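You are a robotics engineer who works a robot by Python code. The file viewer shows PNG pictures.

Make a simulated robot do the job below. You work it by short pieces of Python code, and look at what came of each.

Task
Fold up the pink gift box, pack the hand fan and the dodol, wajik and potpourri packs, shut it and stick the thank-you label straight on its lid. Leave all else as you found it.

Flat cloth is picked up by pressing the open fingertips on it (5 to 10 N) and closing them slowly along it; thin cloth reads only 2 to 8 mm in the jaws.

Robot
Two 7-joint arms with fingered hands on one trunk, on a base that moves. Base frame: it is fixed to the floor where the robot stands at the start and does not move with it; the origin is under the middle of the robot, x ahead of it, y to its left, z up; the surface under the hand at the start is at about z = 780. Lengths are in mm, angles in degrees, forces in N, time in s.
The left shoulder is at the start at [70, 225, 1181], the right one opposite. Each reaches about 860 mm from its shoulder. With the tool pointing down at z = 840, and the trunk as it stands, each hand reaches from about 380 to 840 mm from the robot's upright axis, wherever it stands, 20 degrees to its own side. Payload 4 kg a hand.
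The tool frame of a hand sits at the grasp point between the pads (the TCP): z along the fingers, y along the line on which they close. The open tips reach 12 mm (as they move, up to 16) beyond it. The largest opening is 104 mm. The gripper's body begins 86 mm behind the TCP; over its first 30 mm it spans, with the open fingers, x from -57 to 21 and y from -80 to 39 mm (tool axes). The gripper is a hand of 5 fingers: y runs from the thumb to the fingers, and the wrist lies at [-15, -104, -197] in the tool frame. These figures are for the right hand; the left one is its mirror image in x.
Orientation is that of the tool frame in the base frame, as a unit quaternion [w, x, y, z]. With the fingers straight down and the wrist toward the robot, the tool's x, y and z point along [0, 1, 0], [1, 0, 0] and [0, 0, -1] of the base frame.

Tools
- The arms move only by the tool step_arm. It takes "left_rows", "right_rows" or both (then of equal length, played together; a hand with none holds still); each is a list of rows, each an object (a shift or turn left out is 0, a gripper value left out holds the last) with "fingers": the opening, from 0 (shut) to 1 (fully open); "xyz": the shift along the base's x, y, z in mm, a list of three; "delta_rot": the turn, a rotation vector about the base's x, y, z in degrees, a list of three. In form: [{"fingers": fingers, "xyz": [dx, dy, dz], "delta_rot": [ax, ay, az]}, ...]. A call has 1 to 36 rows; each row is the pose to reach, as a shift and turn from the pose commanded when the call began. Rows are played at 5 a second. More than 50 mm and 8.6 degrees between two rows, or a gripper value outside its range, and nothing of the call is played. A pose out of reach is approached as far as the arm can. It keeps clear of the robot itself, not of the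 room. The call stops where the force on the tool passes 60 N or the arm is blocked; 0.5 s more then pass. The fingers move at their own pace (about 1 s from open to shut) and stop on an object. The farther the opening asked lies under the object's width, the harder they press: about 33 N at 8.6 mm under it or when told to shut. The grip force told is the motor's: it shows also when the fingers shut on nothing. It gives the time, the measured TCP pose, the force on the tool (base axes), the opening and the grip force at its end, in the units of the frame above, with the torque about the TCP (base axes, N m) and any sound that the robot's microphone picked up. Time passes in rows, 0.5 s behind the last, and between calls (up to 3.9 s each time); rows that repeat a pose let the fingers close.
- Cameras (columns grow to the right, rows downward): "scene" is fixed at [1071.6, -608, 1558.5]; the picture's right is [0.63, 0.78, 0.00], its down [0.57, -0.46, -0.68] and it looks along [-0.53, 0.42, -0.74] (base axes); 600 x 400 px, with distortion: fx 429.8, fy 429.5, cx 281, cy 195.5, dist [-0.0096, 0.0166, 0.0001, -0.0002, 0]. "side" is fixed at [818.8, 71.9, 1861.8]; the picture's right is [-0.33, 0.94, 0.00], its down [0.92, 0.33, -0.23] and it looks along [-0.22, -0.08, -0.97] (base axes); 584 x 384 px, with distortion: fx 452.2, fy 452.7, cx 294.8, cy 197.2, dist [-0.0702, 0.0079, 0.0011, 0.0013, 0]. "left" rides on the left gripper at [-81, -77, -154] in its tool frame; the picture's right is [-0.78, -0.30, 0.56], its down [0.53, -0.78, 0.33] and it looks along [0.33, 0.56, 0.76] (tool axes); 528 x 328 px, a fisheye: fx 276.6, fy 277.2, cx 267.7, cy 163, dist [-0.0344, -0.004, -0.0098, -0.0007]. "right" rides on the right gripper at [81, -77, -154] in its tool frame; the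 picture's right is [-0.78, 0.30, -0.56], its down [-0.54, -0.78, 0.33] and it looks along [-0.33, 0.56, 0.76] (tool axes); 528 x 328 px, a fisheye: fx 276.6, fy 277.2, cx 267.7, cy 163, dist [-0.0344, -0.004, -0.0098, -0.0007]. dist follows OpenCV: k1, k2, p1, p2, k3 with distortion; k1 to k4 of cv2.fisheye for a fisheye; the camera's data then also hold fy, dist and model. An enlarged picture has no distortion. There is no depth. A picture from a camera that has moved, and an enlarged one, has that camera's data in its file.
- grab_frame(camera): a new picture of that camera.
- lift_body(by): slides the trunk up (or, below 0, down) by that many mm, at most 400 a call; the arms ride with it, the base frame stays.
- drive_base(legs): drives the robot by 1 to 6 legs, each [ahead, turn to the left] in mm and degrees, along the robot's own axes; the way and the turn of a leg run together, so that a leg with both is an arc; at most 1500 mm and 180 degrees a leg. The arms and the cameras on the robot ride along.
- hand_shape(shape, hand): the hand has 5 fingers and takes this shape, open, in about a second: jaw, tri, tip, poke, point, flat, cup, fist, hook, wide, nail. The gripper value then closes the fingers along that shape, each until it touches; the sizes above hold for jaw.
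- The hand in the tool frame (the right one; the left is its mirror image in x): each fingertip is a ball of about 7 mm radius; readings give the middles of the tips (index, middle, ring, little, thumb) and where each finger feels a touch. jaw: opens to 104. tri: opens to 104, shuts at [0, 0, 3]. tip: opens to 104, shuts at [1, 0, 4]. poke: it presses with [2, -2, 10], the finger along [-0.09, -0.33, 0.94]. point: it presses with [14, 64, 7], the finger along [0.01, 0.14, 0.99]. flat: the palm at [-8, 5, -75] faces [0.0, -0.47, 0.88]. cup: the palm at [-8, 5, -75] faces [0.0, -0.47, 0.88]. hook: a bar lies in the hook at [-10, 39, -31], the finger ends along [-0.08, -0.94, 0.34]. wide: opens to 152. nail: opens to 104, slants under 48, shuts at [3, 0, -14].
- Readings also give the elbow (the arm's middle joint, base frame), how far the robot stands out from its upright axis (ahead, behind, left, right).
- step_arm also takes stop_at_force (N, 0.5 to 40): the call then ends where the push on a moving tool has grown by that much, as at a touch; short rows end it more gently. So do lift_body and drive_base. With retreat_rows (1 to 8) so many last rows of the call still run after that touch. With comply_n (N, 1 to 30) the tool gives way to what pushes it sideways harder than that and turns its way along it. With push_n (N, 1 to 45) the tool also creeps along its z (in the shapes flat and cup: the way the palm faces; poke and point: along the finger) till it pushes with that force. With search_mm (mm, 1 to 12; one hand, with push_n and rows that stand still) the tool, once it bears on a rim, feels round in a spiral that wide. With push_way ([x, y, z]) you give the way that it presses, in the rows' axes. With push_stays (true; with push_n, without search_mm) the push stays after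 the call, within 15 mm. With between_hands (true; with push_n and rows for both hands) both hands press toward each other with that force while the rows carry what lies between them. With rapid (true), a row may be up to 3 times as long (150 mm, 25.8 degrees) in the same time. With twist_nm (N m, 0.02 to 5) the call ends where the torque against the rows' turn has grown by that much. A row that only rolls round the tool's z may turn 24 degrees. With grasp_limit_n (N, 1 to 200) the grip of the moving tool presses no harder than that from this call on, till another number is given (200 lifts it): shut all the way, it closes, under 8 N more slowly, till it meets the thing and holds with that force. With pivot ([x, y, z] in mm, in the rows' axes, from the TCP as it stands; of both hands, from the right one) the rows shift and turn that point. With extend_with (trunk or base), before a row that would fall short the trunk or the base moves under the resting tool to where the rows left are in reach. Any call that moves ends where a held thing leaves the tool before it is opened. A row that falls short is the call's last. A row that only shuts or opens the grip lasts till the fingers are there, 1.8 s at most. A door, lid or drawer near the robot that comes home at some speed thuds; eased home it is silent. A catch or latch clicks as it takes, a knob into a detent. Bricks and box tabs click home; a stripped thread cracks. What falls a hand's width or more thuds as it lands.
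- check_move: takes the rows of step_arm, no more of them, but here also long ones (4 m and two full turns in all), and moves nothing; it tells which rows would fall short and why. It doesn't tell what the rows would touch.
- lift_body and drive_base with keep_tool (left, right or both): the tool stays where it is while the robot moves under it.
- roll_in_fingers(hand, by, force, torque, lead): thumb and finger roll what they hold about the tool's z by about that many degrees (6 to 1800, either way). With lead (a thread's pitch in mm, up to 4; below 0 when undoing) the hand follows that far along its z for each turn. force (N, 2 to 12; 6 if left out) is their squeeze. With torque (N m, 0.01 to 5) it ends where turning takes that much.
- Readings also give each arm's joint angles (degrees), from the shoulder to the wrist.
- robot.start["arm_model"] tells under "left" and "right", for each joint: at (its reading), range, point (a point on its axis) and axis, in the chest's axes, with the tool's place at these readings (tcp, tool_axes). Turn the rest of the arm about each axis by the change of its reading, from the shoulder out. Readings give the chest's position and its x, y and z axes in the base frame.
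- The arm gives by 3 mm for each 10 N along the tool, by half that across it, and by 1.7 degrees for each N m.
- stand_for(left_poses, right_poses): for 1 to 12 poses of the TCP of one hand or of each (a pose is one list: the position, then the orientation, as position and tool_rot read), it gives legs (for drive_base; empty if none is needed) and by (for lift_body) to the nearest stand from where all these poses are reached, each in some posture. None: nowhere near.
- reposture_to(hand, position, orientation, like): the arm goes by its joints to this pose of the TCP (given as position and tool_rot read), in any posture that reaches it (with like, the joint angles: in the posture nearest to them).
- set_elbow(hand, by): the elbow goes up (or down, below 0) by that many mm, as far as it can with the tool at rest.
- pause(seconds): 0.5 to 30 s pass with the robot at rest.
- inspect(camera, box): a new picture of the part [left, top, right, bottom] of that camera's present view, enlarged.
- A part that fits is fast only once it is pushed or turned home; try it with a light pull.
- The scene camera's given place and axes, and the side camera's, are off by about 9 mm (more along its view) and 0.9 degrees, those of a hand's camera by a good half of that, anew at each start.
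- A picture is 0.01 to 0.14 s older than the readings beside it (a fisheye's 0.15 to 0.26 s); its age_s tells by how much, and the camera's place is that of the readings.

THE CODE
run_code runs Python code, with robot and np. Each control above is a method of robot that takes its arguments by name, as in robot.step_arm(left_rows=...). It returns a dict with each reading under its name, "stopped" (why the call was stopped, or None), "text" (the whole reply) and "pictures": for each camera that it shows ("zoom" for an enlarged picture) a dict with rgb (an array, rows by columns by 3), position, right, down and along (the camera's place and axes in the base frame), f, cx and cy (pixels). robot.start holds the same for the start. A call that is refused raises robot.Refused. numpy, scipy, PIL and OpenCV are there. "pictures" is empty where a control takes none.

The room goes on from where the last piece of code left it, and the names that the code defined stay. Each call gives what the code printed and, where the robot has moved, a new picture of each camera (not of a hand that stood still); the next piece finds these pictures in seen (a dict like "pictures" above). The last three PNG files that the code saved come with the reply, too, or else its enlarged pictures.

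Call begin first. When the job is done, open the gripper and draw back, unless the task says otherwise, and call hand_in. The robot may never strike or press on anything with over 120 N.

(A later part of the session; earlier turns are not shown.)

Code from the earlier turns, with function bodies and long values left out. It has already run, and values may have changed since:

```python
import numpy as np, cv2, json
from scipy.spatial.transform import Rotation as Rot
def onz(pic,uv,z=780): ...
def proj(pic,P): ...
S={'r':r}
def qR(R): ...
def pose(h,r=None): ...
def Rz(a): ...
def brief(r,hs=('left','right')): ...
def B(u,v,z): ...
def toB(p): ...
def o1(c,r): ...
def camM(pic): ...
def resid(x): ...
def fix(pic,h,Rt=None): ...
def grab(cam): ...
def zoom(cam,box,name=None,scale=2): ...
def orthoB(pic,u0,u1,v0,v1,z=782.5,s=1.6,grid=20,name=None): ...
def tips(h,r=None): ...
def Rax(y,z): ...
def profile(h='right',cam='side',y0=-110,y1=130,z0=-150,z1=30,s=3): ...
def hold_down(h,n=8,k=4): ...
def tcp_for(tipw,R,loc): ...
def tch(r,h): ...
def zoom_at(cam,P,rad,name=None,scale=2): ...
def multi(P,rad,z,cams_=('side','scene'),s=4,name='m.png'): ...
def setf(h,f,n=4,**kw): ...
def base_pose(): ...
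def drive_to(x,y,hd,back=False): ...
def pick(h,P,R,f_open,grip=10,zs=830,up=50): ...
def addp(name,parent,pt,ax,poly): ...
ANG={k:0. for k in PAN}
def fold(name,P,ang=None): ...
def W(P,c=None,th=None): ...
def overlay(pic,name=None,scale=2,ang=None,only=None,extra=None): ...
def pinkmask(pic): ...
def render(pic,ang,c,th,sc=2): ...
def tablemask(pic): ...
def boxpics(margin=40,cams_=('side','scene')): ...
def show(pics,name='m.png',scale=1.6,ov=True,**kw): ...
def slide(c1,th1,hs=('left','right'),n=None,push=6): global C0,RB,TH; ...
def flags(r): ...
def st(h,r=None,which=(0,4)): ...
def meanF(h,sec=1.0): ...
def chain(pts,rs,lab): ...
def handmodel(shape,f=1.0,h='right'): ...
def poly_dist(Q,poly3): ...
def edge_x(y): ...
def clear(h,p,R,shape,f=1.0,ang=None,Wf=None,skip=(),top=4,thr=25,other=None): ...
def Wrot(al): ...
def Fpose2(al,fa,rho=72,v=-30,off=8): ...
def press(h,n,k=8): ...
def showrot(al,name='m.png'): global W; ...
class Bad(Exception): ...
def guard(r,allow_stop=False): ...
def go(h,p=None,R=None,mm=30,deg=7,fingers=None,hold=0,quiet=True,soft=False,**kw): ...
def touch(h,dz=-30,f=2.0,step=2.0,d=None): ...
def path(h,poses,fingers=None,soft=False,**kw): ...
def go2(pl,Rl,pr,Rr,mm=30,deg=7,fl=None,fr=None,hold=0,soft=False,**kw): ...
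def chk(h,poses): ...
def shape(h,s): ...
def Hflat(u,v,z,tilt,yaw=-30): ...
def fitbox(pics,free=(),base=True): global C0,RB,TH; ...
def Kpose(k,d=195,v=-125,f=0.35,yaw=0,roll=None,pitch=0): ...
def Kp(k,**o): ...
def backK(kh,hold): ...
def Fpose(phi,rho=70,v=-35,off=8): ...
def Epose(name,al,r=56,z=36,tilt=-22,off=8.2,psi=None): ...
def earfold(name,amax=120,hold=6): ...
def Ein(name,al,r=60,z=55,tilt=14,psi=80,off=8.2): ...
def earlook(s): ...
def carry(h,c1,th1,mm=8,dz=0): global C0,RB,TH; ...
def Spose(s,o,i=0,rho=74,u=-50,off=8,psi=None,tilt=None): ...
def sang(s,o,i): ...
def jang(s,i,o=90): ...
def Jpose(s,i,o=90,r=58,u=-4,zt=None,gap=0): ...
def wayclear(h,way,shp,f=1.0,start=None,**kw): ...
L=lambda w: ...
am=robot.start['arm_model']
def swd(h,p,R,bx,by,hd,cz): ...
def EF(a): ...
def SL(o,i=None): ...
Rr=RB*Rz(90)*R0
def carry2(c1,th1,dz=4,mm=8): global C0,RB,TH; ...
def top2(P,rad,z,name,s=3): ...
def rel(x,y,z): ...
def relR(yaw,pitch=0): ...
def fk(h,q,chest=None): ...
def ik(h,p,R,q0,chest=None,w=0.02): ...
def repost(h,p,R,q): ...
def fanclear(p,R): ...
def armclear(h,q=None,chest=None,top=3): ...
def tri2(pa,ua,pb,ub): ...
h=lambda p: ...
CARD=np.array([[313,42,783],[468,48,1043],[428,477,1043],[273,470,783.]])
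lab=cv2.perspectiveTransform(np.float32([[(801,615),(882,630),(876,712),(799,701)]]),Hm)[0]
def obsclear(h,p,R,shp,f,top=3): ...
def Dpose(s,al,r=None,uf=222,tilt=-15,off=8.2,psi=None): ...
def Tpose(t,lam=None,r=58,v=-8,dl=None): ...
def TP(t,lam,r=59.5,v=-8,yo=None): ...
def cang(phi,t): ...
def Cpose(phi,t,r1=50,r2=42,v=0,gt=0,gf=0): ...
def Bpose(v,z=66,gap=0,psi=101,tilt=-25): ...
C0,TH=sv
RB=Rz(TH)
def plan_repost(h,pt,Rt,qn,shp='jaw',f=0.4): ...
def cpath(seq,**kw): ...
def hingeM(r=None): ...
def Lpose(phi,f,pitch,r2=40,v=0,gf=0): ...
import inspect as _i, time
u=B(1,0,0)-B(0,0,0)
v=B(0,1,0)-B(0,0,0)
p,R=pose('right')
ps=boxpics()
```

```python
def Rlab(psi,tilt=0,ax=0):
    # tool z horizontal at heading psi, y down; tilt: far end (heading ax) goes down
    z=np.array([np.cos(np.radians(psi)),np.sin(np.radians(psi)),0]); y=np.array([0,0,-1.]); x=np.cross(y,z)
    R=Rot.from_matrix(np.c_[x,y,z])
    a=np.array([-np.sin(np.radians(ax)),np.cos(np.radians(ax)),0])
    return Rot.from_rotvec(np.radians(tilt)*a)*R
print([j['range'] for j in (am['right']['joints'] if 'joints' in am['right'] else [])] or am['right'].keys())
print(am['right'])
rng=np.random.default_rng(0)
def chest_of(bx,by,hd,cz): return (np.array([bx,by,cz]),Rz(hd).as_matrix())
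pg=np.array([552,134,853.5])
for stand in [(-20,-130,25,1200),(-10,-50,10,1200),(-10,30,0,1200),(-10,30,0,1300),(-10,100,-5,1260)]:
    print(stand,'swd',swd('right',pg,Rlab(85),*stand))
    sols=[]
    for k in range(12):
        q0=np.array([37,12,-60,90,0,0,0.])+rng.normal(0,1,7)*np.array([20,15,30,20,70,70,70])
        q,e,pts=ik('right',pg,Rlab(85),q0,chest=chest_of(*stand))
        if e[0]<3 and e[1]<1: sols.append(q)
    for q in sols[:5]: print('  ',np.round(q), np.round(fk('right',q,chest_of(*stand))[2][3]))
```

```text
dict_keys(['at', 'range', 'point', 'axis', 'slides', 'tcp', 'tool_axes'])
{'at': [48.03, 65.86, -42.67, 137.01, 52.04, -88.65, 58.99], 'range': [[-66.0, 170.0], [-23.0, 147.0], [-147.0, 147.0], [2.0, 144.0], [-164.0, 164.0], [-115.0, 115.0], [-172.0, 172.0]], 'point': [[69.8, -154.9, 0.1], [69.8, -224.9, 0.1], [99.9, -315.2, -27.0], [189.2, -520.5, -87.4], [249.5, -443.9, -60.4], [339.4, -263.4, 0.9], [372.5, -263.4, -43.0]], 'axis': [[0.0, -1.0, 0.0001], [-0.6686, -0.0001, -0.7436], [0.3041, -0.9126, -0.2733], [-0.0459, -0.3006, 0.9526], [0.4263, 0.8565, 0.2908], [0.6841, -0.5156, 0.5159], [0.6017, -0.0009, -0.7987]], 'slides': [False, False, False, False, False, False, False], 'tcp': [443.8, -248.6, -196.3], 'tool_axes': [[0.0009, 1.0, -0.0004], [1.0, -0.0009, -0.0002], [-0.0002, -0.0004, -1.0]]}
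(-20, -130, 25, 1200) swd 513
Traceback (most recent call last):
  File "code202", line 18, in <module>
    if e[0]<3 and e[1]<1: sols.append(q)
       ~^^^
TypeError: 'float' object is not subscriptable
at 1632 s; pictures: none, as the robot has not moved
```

```python
def sols_for(hh,p,R,ch,n=14):
    out=[]
    for k in range(n):
        q0=np.array([37,30,-60,90,0,0,0.])+rng.normal(0,1,7)*np.array([20,20,30,20,70,70,70])
        rg=np.array(am[hh]['range']); q0=np.clip(q0,rg[:,0]+5,rg[:,1]-5)
        q,e,pts=ik(hh,p,R,q0,chest=ch)
        pp,RR,pts=fk(hh,q,ch)
        if np.linalg.norm(pp-p)<3 and np.degrees((RR*R.inv()).magnitude())<1: out.append((q,pts[3]))
    return out
for stand in [(-20,-130,25,1200),(-10,-50,10,1200),(-10,30,0,1200),(-10,30,0,1300),(-10,100,-5,1260)]:
    print(stand,'swd',swd('right',pg,Rlab(85),*stand))
    for q,el in sols_for('right',pg,Rlab(85),chest_of(*stand))[:6]: print('  ',np.round(q), np.round(el))
for psi in (70,80,90):
    print(psi,obsclear('right',pg,Rlab(psi),'tip',0.3,top=4))
```

```text
(-20, -130, 25, 1200) swd 513
   [  80.   28. -120.   81.  -37.    3.  -60.] [ 463. -308. 1138.]
   [ 40.  26. -54.  81.  70. -41. 149.] [ 377. -337.  974.]
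   [  81.   28. -122.   81.  -14.    3.  -81.] [ 464. -304. 1143.]
   [  73.   31. -108.   81.  -79.   10.  -26.] [ 455. -325. 1108.]
   [ 35.  22. -44.  81.  65. -47. 145.] [ 356. -325.  952.]
   [  77.   30. -115.   81.  114.   -6.  146.] [ 460. -316. 1125.]
(-10, -50, 10, 1200) swd 525
   [ 23. -14.  -4.  77.  38. -80. 113.] [ 228. -156.  914.]
   [ 60.  24. -87.  77.  99. -28. 138.] [ 383. -325. 1046.]
   [ 50.  22. -70.  77. -94.  38. -42.] [ 356. -321. 1003.]
   [ 53.  23. -76.  77. -91.  35. -41.] [ 364. -324. 1015.]
   [ 28.   4. -28.  77.  57. -66. 126.] [ 269. -240.  918.]
   [  84.   16. -128.   77.   14.   11. -109.] [ 425. -281. 1156.]
(-10, 30, 0, 1200) swd 536
   [ 55.  20. -78.  73. -79.  40. -56.] [ 322. -291. 1024.]
   [ 64.  21. -93.  73. -64.  32. -61.] [ 342. -294. 1060.]
   [  35.    9.  -40.   73. -109.   64.  -58.] [ 261. -232.  940.]
   [ 64.  21. -92.  73. -64.  32. -61.] [ 342. -294. 1060.]
   [ 31.   2. -29.  73.  62. -71. 119.] [ 243. -199.  925.]
   [  38.   11.  -46.   73. -105.   60.  -57.] [ 270. -246.  950.]
(-10, 30, 0, 1300) swd 588
   [  63.   11. -112.   54.  -19.   27. -100.] [ 349. -240. 1146.]
   [ 39.   9. -57.  54.  91. -48. 104.] [ 275. -228. 1052.]
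   [  64.   11. -113.   54.  -17.   27. -101.] [ 350. -239. 1147.]
   [ 28.  -7. -15.  54.  54. -68.  97.] [ 228. -149. 1019.]
   [ 56.  13. -96.  54. -45.  31. -87.] [ 329. -248. 1117.]
   [ 27. -21.  13.  54.  29. -78.  86.] [ 219.  -81. 1034.]
(-10, 100, -5, 1260) swd 571
   [ 47.  17. -69.  61. 104. -48. 105.] [ 273. -227. 1046.]
   [ 55.  18. -85.  61. -60.  41. -80.] [ 294. -237. 1078.]
   [ 43.  15. -61.  61.  96. -53. 106.] [ 261. -217. 1030.]
   [  70.   16. -115.   61.  162.  -31.   80.] [ 332. -228. 1140.]
   [ 48.  17. -70.  61. -75.  48. -75.] [ 274. -228. 1048.]
   [ 38.  11. -48.  61.  85. -59. 106.] [ 246. -197. 1010.]
70 [(9, 'disp', 'ixT'), (31, 'plate', 'mi0'), (35, 'sup0', 'li1'), (56, 'card', 'wrist0')]
80 [(10, 'disp', 'ixT'), (33, 'plate', 'ri0'), (46, 'sup0', 'li1'), (79, 'card', 'wrist0')]
90 [(4, 'disp', 'ix0'), (36, 'plate', 'ri0'), (55, 'sup0', 'ri1'), (100, 'card', 'wrist0')]
at 1632 s; pictures: none, as the robot has not moved
```

```python
stA=(-30,-150,20,1200); stB=(-60,-300,-15,1220)
for q0 in ([55,25,-75,80,-80,35,-55],[55,25,-75,80,100,-35,125]):
    q=np.array(q0,float)
    for nm,p,R,stand in [('pre',pg+[-10,-90,0],Rlab(85),stA),('grip',pg,Rlab(85),stA),('peel',pg+[15,0,60],Rlab(85,30),stA),('up',pg+[0,-100,160],Rlab(85,30),stA),
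                   ('place',B(-40,-22,915),Rlab(76,28,TH),stB),('place2',B(-40,-22,915),Rlab(76,28,TH),(-102,-462,-5,1260)),('place3',B(-40,-22,915),Rlab(76,28,TH),(-60,-330,-5,1260))]:
        q,e,pts=ik('right',np.array(p,float),R,q,chest=chest_of(*stand))
        print(nm,np.round(q),round(e,1),np.round(pts[3]),swd('right',np.array(p,float),R,*stand))
P,Rr,lab=handmodel('right','tip',0.05)
for a,b,c in zip(P,Rr,lab): print(c,np.round(a),b)
```

```text
pre [ 53.  35. -77.  84. -91.  29. -35.] 0.0 [ 385. -425. 1034.] 501
grip [ 57.  20. -78.  69. -92.  29. -34.] 0.0 [ 395. -337. 1029.] 548
peel [ 61.  16. -67.  57. -70.  56. -32.] 0.0 [ 406. -309. 1051.] 581
up [ 64.  37. -64.  84. -68.  59. -19.] 0.0 [ 412. -423. 1089.] 502
place [ 45.  57. -69. 108. -63.  63. -47.] 0.0 [  18. -830. 1087.] 406
place2 [ 42.  44. -74. 109. -81.  46. -27.] 0.0 [ 101. -923. 1079.] 405
place3 [ 34.  66. -68. 113. -64.  50. -50.] 0.0 [  56. -860. 1137.] 388
pre [ 53.  35. -77.  84.  89. -29. 145.] 0.0 [ 385. -425. 1034.] 501
grip [ 57.  20. -78.  70.  88. -29. 146.] 0.0 [ 395. -337. 1029.] 548
peel [ 61.  16. -67.  57. 110. -56. 148.] 0.0 [ 406. -309. 1051.] 581
up [ 64.  37. -64.  84. 112. -59. 161.] 0.0 [ 412. -423. 1089.] 502
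place [ 45.  57. -69. 109. 117. -63. 133.] 0.0 [  18. -830. 1087.] 406
place2 [ 42.  44. -74. 109.  99. -46. 153.] 0.0 [ 100. -923. 1079.] 405
place3 [ 34.  66. -68. 113. 116. -50. 130.] 0.0 [  56. -860. 1137.] 388
Traceback (most recent call last):
  File "code204", line 8, in <module>
    P,Rr,lab=handmodel('right','tip',0.05)
             ~~~~~~~~~^^^^^^^^^^^^^^^^^^^^
  File "code45", line 24, in handmodel
    sp=chain([(10,-30,-101)]+list(F[0]),[14,12,8.5,7.3],'th')
                                  ^
UnboundLocalError: cannot access local variable 'F' where it is not associated with a value
at 1632 s; pictures: none, as the robot has not moved
```

```python
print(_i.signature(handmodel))
S['r']=robot.lift_body(by=110); brief(S['r'])
p,R=pose('left'); print(p, qR(R))
pl=rel(330,290,1090); Rl=relR(-10,-10)
print(pl, swd('left',pl,Rl,-102,-462,-5,1370))
p,R=pose('left')
print(chk('left',[(p+[0,0,80],R),(pl,Rl)]))
pr=rel(400,-190,1080); Rr_=Rlab(60,0)
plan_repost('right',pr,Rr_,[45,30,-70,100,-85,35,-35],'jaw',0.9)
```

```text
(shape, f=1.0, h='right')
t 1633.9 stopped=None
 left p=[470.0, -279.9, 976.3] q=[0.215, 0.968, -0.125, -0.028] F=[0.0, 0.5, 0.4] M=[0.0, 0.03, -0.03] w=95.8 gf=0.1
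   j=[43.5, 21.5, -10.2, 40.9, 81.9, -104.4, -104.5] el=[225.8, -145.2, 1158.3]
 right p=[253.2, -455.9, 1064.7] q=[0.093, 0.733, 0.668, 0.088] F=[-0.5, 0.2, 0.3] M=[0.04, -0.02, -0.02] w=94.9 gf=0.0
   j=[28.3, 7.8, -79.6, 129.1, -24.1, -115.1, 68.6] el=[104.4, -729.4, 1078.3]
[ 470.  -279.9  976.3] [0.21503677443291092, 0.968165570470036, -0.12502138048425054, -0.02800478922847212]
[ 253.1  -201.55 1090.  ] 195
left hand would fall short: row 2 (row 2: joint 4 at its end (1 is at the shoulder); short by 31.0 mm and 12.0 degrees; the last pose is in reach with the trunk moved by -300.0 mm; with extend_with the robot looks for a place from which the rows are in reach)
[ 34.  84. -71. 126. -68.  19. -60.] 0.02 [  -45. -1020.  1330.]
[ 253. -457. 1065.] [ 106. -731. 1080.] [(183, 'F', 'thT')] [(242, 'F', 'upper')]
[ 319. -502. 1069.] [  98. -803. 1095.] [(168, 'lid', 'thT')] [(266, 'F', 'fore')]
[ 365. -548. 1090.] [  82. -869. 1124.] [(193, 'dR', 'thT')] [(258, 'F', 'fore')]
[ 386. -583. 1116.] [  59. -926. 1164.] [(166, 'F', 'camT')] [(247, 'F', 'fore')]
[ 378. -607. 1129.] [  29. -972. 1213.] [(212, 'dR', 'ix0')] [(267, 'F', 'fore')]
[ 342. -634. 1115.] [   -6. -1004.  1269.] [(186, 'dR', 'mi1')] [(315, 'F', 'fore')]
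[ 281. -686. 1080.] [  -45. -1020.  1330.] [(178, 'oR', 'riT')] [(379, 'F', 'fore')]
at 1634 s; pictures: scene, right, left, side
```

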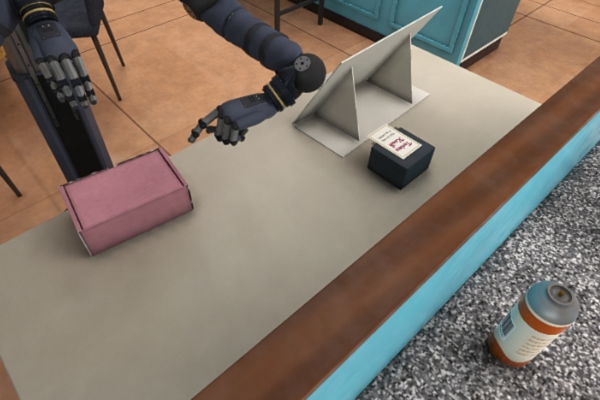

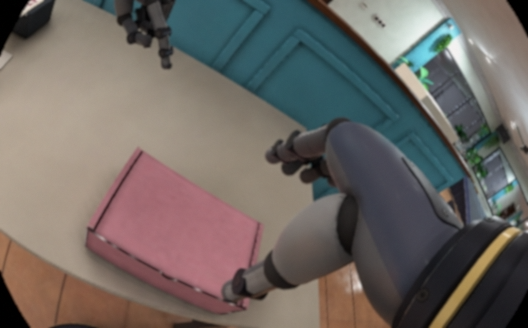

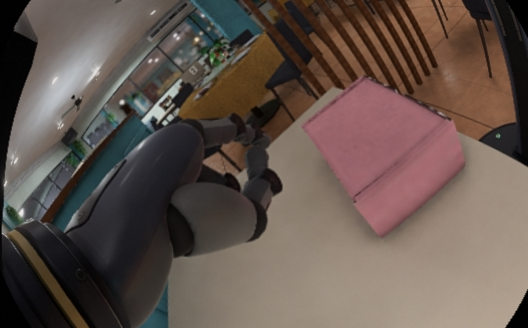

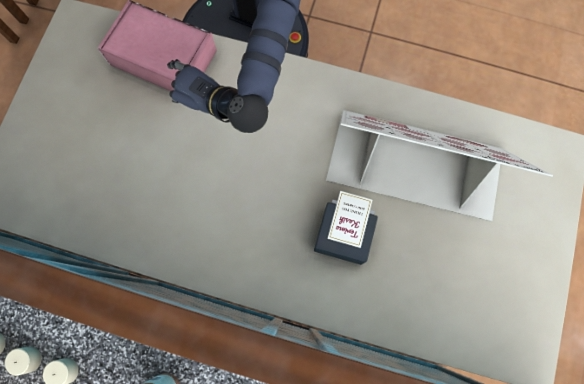

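```python
pic=seen['scene']
print('chair legs',[np.round(onz(pic,uv,0)) for uv in [(277,42),(321,25),(121,100),(20,197)]])
pl=rel(350,420,1010); Rl=relR(25,-5)
print(pl, swd('left',pl,Rl,-102,-462,-5,1370))
p,R=pose('left')
print(chk('left',[(p+[0,30,30],R),(pl,Rl)]))
print(obsclear('left',pl,Rl,'point',0.9))
pr=rel(440,-190,1010); Rr_=Rlab(60,0)
plan_repost('right',pr,Rr_,[45,30,-70,100,-85,35,-35],'jaw',0.9)
```

```text
chair legs [array([[-1262.,  1228.,     0.]]), array([[-1258.,  1662.,     0.]]), array([[-1296.,    20.,     0.]]), array([[-842., -717.,    0.]])]
[ 284.35  -73.78 1010.  ] 286
every row is in reach
[(135, 'card', 'ixT'), (211, 'sup0', 'ixT'), (250, 'plate', 'ixT')]
[ 22.  71. -60. 110. -68.  23. -67.] 0.02 [  -22. -1002.  1258.]
[ 253. -457. 1065.] [ 106. -731. 1080.] [(183, 'F', 'thT')] [(242, 'F', 'upper')]
[ 322. -494. 1059.] [  92. -790. 1087.] [(159, 'lid', 'thT')] [(258, 'F', 'fore')]
[ 375. -538. 1066.] [  73. -846. 1104.] [(170, 'dR', 'thT')] [(240, 'F', 'fore')]
[ 405. -574. 1078.] [  52. -896. 1130.] [(131, 'F', 'camT')] [(211, 'F', 'fore')]
[ 406. -601. 1078.] [  28. -940. 1166.] [(161, 'dR', 'ix0')] [(217, 'F', 'fore')]
[ 378. -632. 1053.] [   3. -976. 1209.] [(124, 'oR', 'mi1')] [(259, 'F', 'fore')]
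[ 321. -689. 1010.] [  -22. -1002.  1258.] [(121, 'oR', 'riT')] [(327, 'F', 'fore')]
at 1634 s; pictures: scene, side
```

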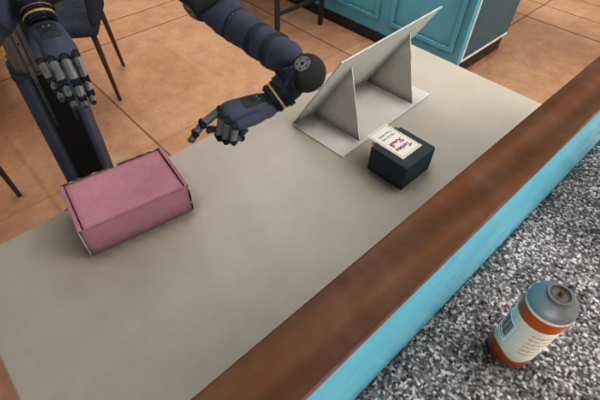

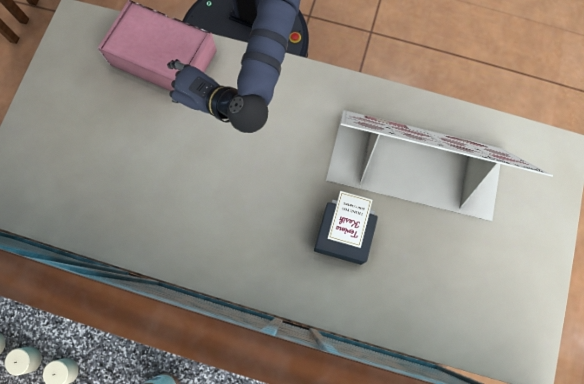

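```python
from scipy.spatial.transform import Slerp
def waychk(hh,way,shp,f,n=6):
    p0,R0_=pose(hh); worst=(999,)
    for p1,R1 in way:
        sl=Slerp([0,1],Rot.concatenate([R0_,R1]))
        for t in np.linspace(0,1,n):
            o=obsclear(hh,p0+(np.array(p1)-p0)*t,sl(t),shp,f,top=1)[0]
            if o[0]<worst[0]: worst=(*o,np.round(p0+(np.array(p1)-p0)*t))
        p0,R0_=np.array(p1,float),R1
    return worst
p,R=pose('left')
way=[(np.array([380,-270,1010.]),Rz(30)*R),(pl,Rl)]
print(waychk('left',way,'point',0.9), chk('left',way))
if waychk('left',way,'point',0.9)[0]>70:
    for pp,RR in way: go('left',pp,RR,mm=25,deg=6)
    brief(S['r'])
    q=[22,71,-60,110,-68,23,-67]
    repost('right',pr,Rr_,q)
    print(S['r']['text'])
```

```text
(126, 'card', 'wristT', array([ 434., -276.,  990.])) every row is in reach
t 1639.4 stopped=None
 left p=[285.1, -73.8, 1012.5] q=[0.025, 0.571, 0.82, 0.037] F=[-0.1, 0.0, 0.1] M=[0.04, 0.01, 0.0] w=95.8 gf=0.0
   j=[-22.6, 12.4, 31.5, 134.6, 17.1, -76.9, 10.3] el=[-110.3, -153.8, 1069.7]
 right p=[253.8, -457.3, 1065.8] q=[0.093, 0.733, 0.668, 0.088] F=[0.0, 0.0, -0.1] M=[0.0, 0.03, 0.05] w=94.9 gf=0.1
   j=[28.2, 8.0, -79.7, 129.1, -24.1, -114.9, 68.8] el=[104.4, -730.7, 1082.6]
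  * left joints allow a turn about the tool's z of: [240.0, -70.0]
t 1643.0 stopped=None
 right p=[320.7, -689.8, 1009.3] q=[0.683, -0.683, 0.182, -0.182] F=[-0.2, 0.1, -0.2] M=[-0.03, 0.01, 0.02] w=94.9 gf=0.2
   j=[22.3, 71.1, -60.8, 110.2, -66.4, 22.9, -68.7] el=[-21.6, -1001.8, 1258.2]
t: 1643.0
left_position: [285.0, -73.8, 1012.4]
left_tool_rot: [0.024, 0.572, 0.819, 0.036]
left_wrist_force: [0.5, -0.3, -0.1]
left_moment: [0.0, -0.01, -0.02]
left_grip_width: 95.8
left_gripper_force: 0.0
left_shape: point
left_fingertips: [[-14.2, 63.0, -0.6], [10.5, -7.1, -57.0], [25.2, -9.9, -63.1], [37.3, -10.2, -67.3], [-17.2, 31.6, -27.5]]
left_joint angles: [-22.5, 12.4, 31.4, 134.7, 17.1, -77.0, 10.2]
left_elbow: [-108.1, -154.4, 1072.0]
right_position: [320.7, -689.8, 1009.3]
right_tool_rot: [0.683, -0.683, 0.182, -0.182]
right_wrist_force: [-0.2, 0.1, -0.2]
right_moment: [-0.03, 0.01, 0.02]
right_grip_width: 94.9
right_gripper_force: 0.2
right_shape: jaw
right_fingertips: [[5.9, 54.3, 4.5], [-10.7, 54.1, 3.6], [-27.8, 54.2, 1.5], [-42.6, 53.8, -16.9], [0.2, -54.7, 2.5]]
right_joint angles: [22.3, 71.1, -60.8, 110.2, -66.4, 22.9, -68.7]
right_elbow: [-21.6, -1001.8, 1258.2]
trunk travel left (down, up): [-867.0, 73.0]
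robot x, y, heading: [-102.5, -462.0, -4.6]
stands out: [457.0, 270.0, 483.0, 605.0]
chest position: [-100.7, -461.1, 1371.2]
chest axes: [[0.9962, -0.087, -0.0001], [0.087, 0.9962, 0.0001], [0.0001, -0.0001, 1.0]]
at 1643 s; pictures: scene, right, left, side
```

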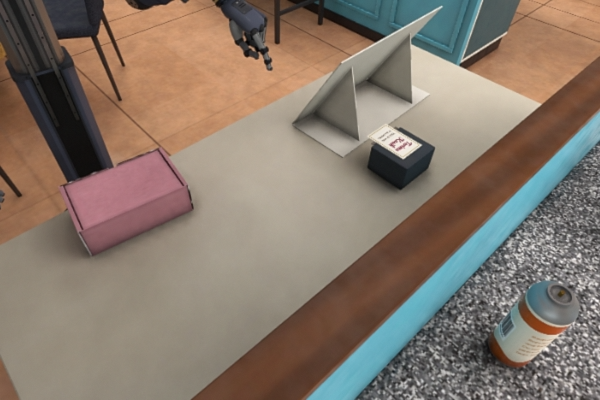

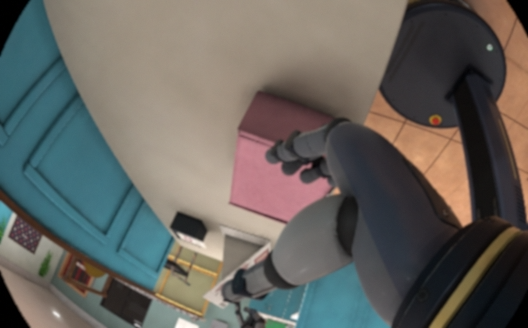

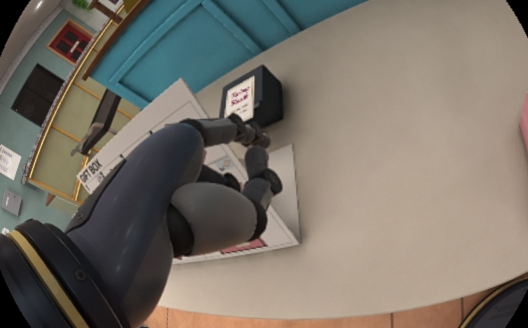

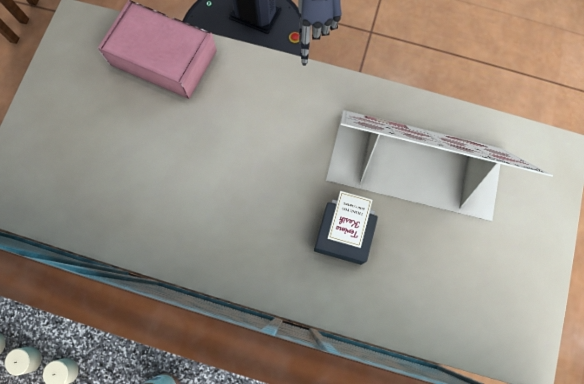

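```python
S['r']=robot.lift_body(by=65)
p,R=pose('right'); go('right',p+[15,0,70],R,mm=20)
shape('right','tip')
brief(S['r'])
drive_to(-30,-140,20)
print(S['r']['text'])
```

```text
t 1646.4 stopped=None
 left p=[284.2, -72.6, 1077.2] q=[0.024, 0.572, 0.819, 0.036] F=[-0.8, -0.1, -1.1] M=[0.01, 0.0, 0.0] w=95.8 gf=0.1
   j=[-23.0, 12.8, 31.3, 134.7, 17.2, -76.7, 10.7] el=[-113.8, -152.2, 1136.2]
 right p=[333.2, -689.6, 1146.6] q=[0.683, -0.682, 0.183, -0.184] F=[-0.2, -1.7, 0.2] M=[-0.01, 0.0, 0.0] w=92.4 gf=0.0
   j=[28.1, 75.9, -57.4, 117.2, -71.6, 27.7, -55.0] el=[-23.0, -1011.5, 1354.8]
[[  0.   82.6]
 [328.4   0. ]
 [  0.  -57.7]]
None (array([ -26.7, -134.2]), np.float64(21.03216346871152)) [-26.7, -134.2, 1435.8]
t: 1654.8
left_position: [149.1, 384.0, 1078.5]
left_tool_rot: [0.016, 0.372, 0.927, 0.041]
left_wrist_force: [-0.4, -0.4, -0.1]
left_moment: [-0.01, 0.04, -0.01]
left_grip_width: 95.8
left_gripper_force: 0.1
left_shape: point
left_fingertips: [[-14.2, 63.0, -0.6], [10.5, -7.1, -57.0], [25.2, -9.9, -63.1], [37.3, -10.2, -67.3], [-17.2, 31.6, -27.5]]
left_joint angles: [-22.9, 12.9, 31.2, 134.6, 17.1, -76.8, 10.7]
left_elbow: [-172.3, 142.4, 1138.2]
right_position: [465.1, -147.7, 1146.0]
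right_tool_rot: [0.707, -0.706, 0.025, -0.025]
right_wrist_force: [-0.3, 0.5, -0.2]
right_moment: [-0.03, -0.01, 0.02]
right_grip_width: 91.3
right_gripper_force: 0.1
right_shape: tip
right_fingertips: [[-0.3, 58.0, 2.3], [-9.2, -3.7, -46.0], [-25.1, -7.2, -55.0], [-37.3, -8.4, -62.0], [-0.4, -58.8, 1.3]]
right_joint angles: [28.0, 75.9, -57.4, 117.1, -71.6, 27.7, -55.1]
right_elbow: [283.8, -592.9, 1352.9]
trunk travel left (down, up): [-931.0, 9.0]
robot x, y, heading: [-25.2, -134.6, 20.9]
stands out: [465.0, 270.0, 483.0, 614.0]
chest position: [-26.7, -134.2, 1435.8]
chest axes: [[0.9334, 0.3589, -0.0002], [-0.3589, 0.9334, -0.0002], [0.0001, 0.0002, 1.0]]
at 1655 s; pictures: scene, right, left, side
```

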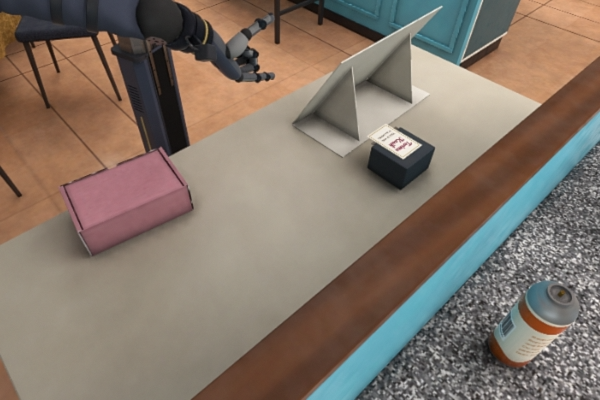

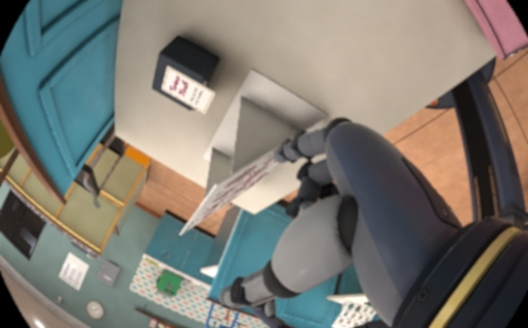

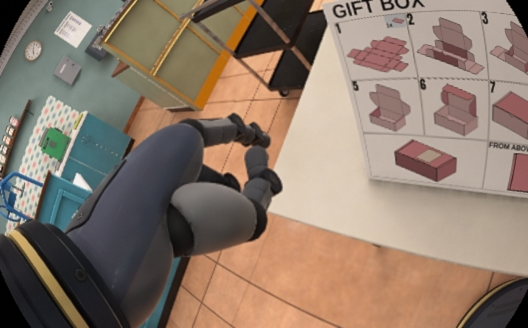

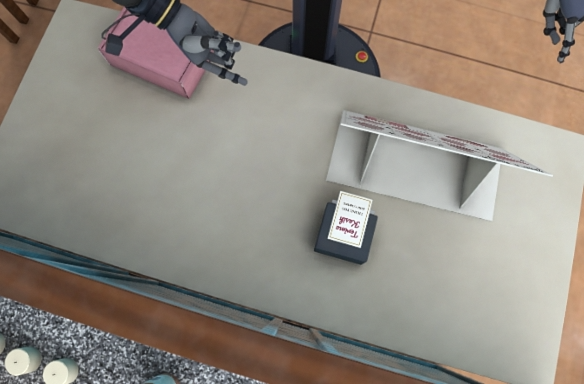

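```python
setf('right',0.3)
S['r']=robot.lift_body(by=-150)
p,R=pose('left')
pn=p+[-20,-30,40]; Rn=Rz(-38)*R
print(waychk('left',[(pn,Rn)],'point',0.9),chk('left',[(pn,Rn)]))
if waychk('left',[(pn,Rn)],'point',0.9)[0]>70: go('left',pn,Rn,mm=20,deg=6,hold=2)
brief(S['r']); print(S['r']['right_fingertips'])
pic=grab('left')
CARDc=np.array(CARD,float)
print(proj(pic,CARDc))
```

```text
(133, 'card', 'ixT', array([149., 383., 929.])) every row is in reach
t 1663.3 stopped=None
 left p=[127.4, 354.1, 968.5] q=[0.027, 0.654, 0.755, 0.035] F=[-1.1, -0.2, 0.4] M=[0.01, -0.04, 0.0] w=95.8 gf=0.0
   j=[-35.6, 28.6, 43.5, 134.1, 60.8, -72.6, -18.5] el=[-244.5, 204.4, 1047.4]
 right p=[463.7, -148.7, 994.4] q=[0.707, -0.706, 0.023, -0.024] F=[-0.6, -0.5, 0.9] M=[0.05, -0.05, 0.0] w=33.7 gf=0.0
   j=[27.9, 75.8, -57.3, 117.1, -71.5, 27.7, -55.2] el=[285.2, -593.4, 1210.4]
  * left_mean force: [0.07, 0.27, 0.28]
  * right_mean force: [-0.12, -0.26, 0.2]
  * left joints allow a turn about the tool's z of: [210.0, -40.0]
[[0.4, 22.3, 4.0], [-9.9, -4.1, -47.4], [-25.1, -7.2, -55.0], [-37.2, -7.7, -61.6], [0.3, -24.1, 3.6]]
[[ 486.6    51.24]
 [ 377.1  -109.04]
 [ 151.56   39.86]
 [ 269.56  188.06]]
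at 1663 s; pictures: scene, right, left, side
```

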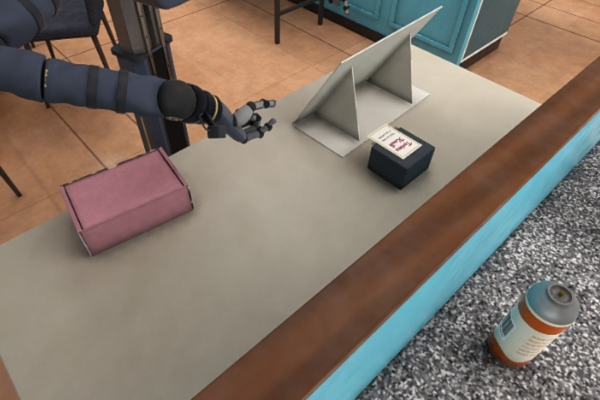

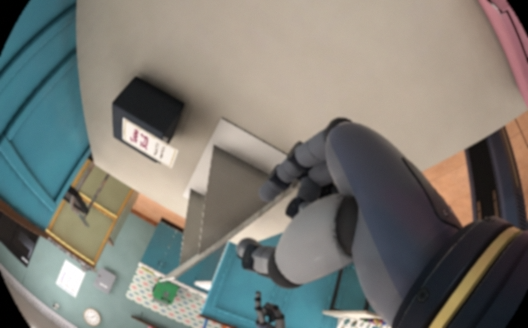

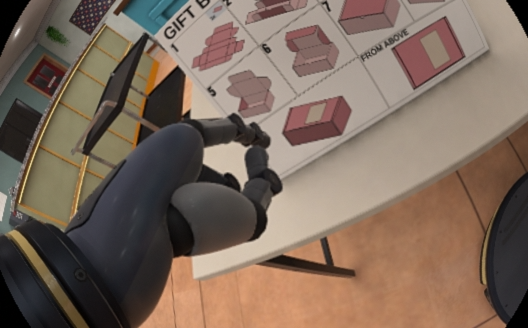

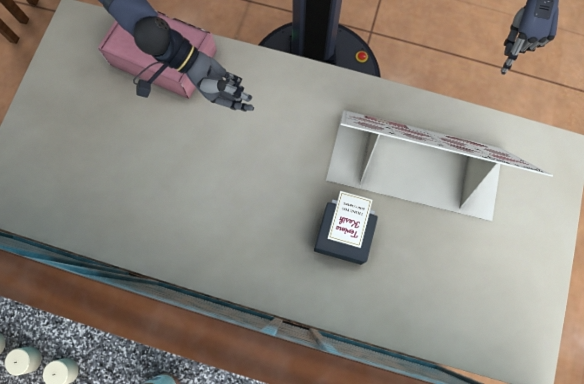

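```python
import cv2
from PIL import Image
c0,c1,c2,c3=CARDc  # br, tr, tl, bl
def cardimg(pic,a0,a1,b0,b1,s=4):
    ex=(c0-c3); Lx=np.linalg.norm(ex); ex/=Lx; ey=(c2-c3); ey-=ex*(ey@ex); Ly=np.linalg.norm(ey); ey/=Ly
    A,Bq=np.meshgrid(np.arange(a0,a1,1/s),np.arange(b1,b0,-1/s))
    P=c3+A[...,None]*ex+Bq[...,None]*ey
    uv=proj(pic,P.reshape(-1,3)).reshape(A.shape+(2,)).astype(np.float32)
    return cv2.remap(np.ascontiguousarray(pic['rgb']),uv[...,0],uv[...,1],cv2.INTER_CUBIC)
z1=robot.inspect(camera='left',box=[365,0,505,100])['pictures']['zoom']
z2=robot.inspect(camera='left',box=[255,70,385,165])['pictures']['zoom']
i1=cardimg(z1,200,440,-10,120,s=5); i2=cardimg(z2,0,240,-10,120,s=5)
Image.fromarray(np.vstack([i1,i2])).save('m.png')
```

```text
at 1663 s; pictures: m.png
```

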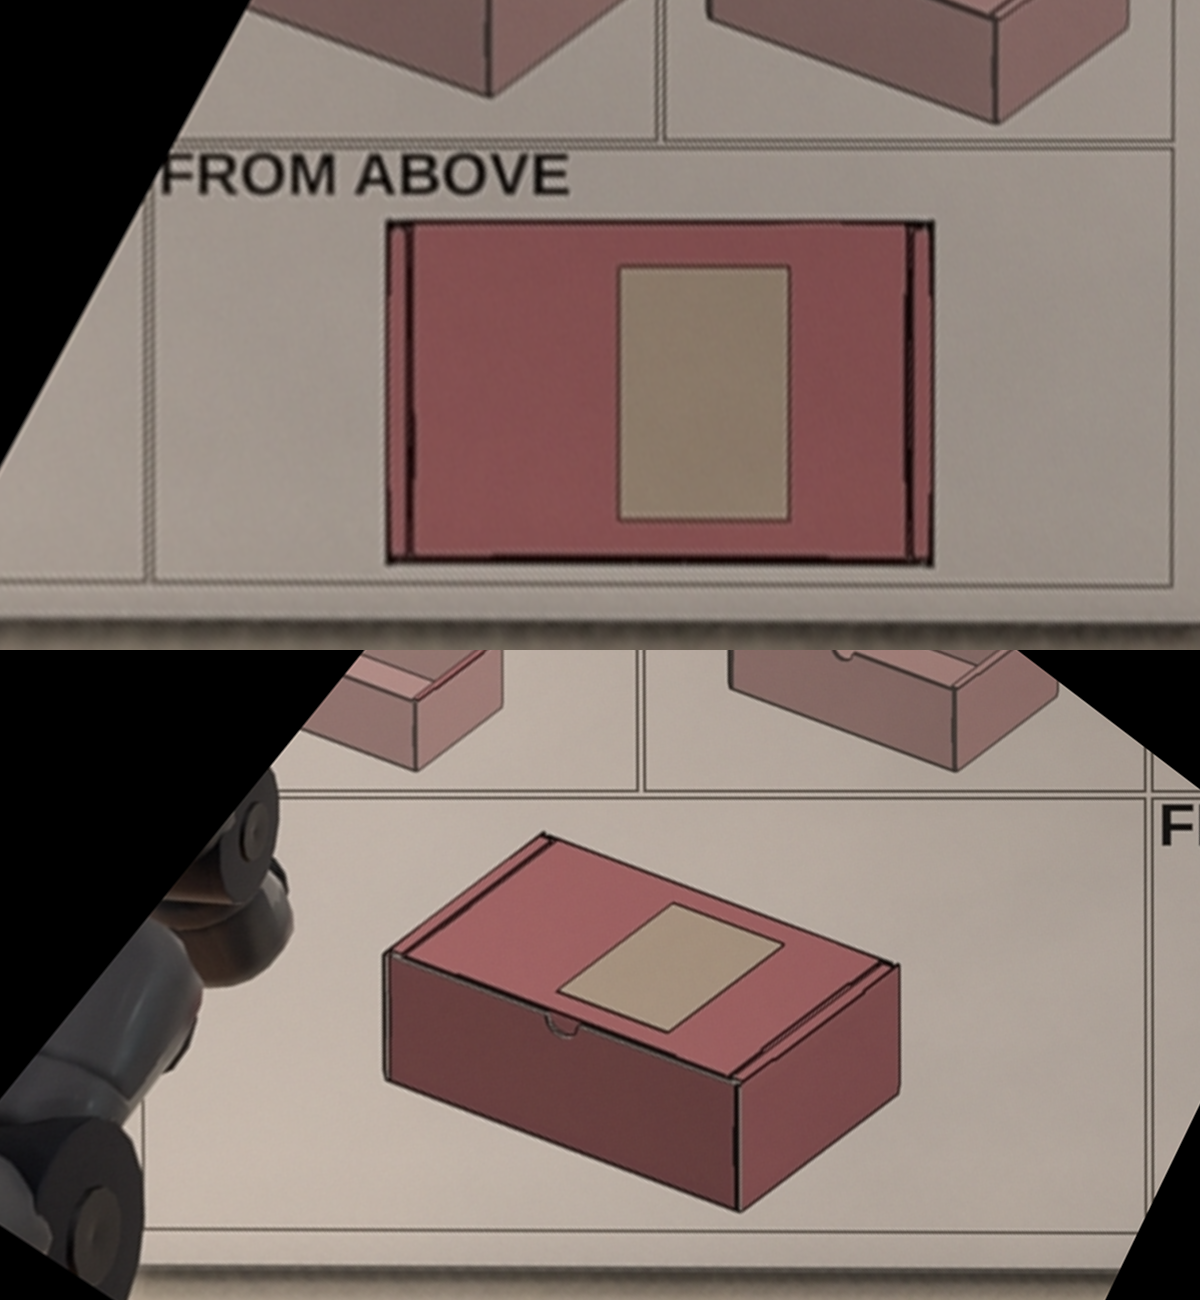

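```python
S['r']=robot.lift_body(by=-45)
way=[(np.array([540,-60,930.]),Rlab(86)),(np.array([547,40,870.]),Rlab(86))]
print(waychk('right',way,'tip',0.3),chk('right',way))
for pp,RR in way: go('right',pp,RR,mm=20,deg=6)
go('right',*way[-1],hold=2)
brief(S['r'],('right',)); print(armclear('right'))
print(S['r']['right_fingertips'])
```

```text
(33, 'disp', 'ixT', array([547.,  40., 870.])) every row is in reach
t 1669.6 stopped=None
 right p=[547.8, 39.1, 870.6] q=[-0.705, 0.708, -0.027, 0.025] F=[0.0, 0.3, 0.2] M=[0.0, -0.02, -0.02] w=33.7 gf=0.1
   j=[42.6, 36.3, -65.4, 83.0, -91.8, 33.7, -43.5] el=[364.1, -418.5, 1044.9]
  * left_mean force: [0.03, 0.19, -0.04]
  * right_mean force: [-0.33, -0.01, 0.21]
  * right joints allow a turn about the tool's z of: [80.0, -160.0]
[(110, 'dL', 'fore'), (110, 'lid', 'fore'), (122, 'lid', 'upper')]
[[0.4, 22.3, 4.0], [-9.9, -4.1, -47.4], [-25.1, -7.2, -55.0], [-37.2, -7.7, -61.6], [0.3, -24.1, 3.6]]
at 1670 s; pictures: scene, right, left, side
```

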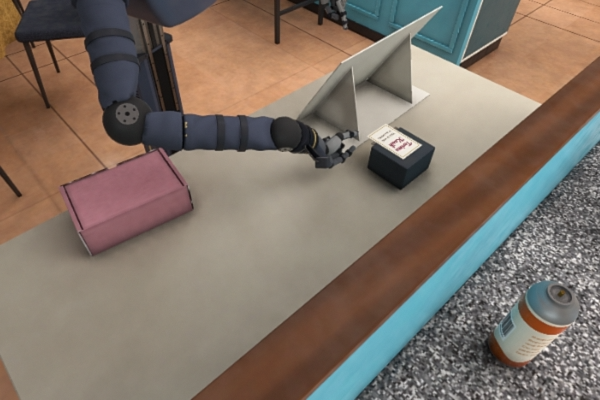

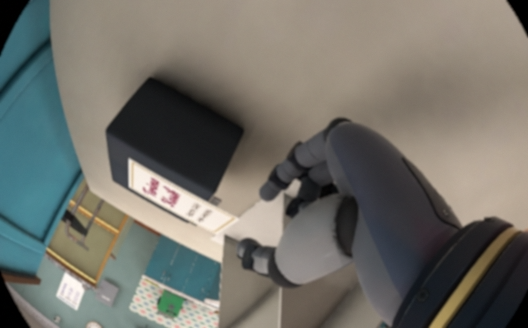

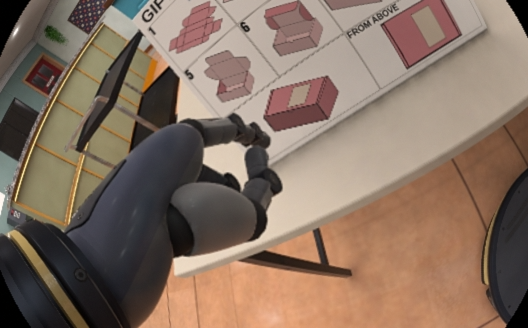

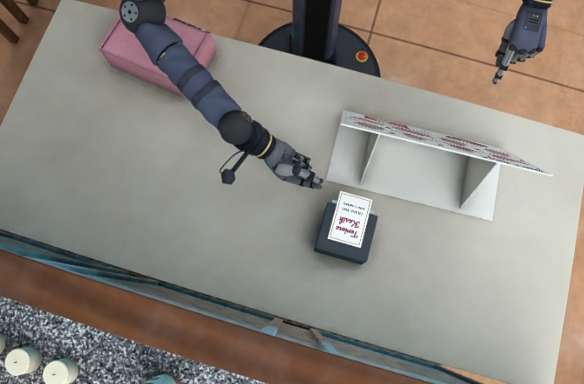

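```python
LAB=np.array([(542.6,97.6,853.5),(536.9,174,853.5),(651.9,180.5,853.5),(657,104.2,853.5)])
def ovl(pic,polys=(),pts=(),sc=2):
    im=cv2.resize(np.ascontiguousarray(pic['rgb']),None,fx=sc,fy=sc,interpolation=cv2.INTER_CUBIC)
    for P in polys:
        P=np.array(P,float); Q=np.vstack([np.linspace(P[i],P[(i+1)%len(P)],8) for i in range(len(P))])
        uv=(proj(pic,Q)+.5)*sc-.5
        cv2.polylines(im,[np.round(uv*16).astype(np.int32)],False,(0,255,255),1,cv2.LINE_AA,4)
    for p in pts:
        uv=(proj(pic,np.array([p],float))[0]+.5)*sc-.5
        cv2.drawMarker(im,tuple(int(round(x)) for x in uv),(0,255,0),cv2.MARKER_CROSS,10,1)
    return im
def zat(cam,P,rad):
    r=zoom_at(cam,np.array(P,float),rad)
    return r
def stack(ims,cols=2,name='m.png'):
    H=max(i.shape[0] for i in ims); Wd=max(i.shape[1] for i in ims)
    rows=(len(ims)+cols-1)//cols; out=np.zeros((H*rows,Wd*cols,3),np.uint8)
    for k,i in enumerate(ims): out[(k//cols)*H:(k//cols)*H+i.shape[0],(k%cols)*Wd:(k%cols)*Wd+i.shape[1]]=i
    Image.fromarray(out).save(name)
T=tips('right'); print(T)
Z={c:zat(c,(580,110,853),90) for c in ('side','scene','right')}
stack([ovl(Z[c],[LAB],[T[0],T[4]],1.6) for c in Z])
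```

```text
[[548.43  42.97 848.28]
 [534.46  -7.43 874.93]
 [518.75 -13.88 878.11]
 [506.2  -19.57 878.67]
 [548.44  42.77 894.68]]
at 1670 s; pictures: m.png
```

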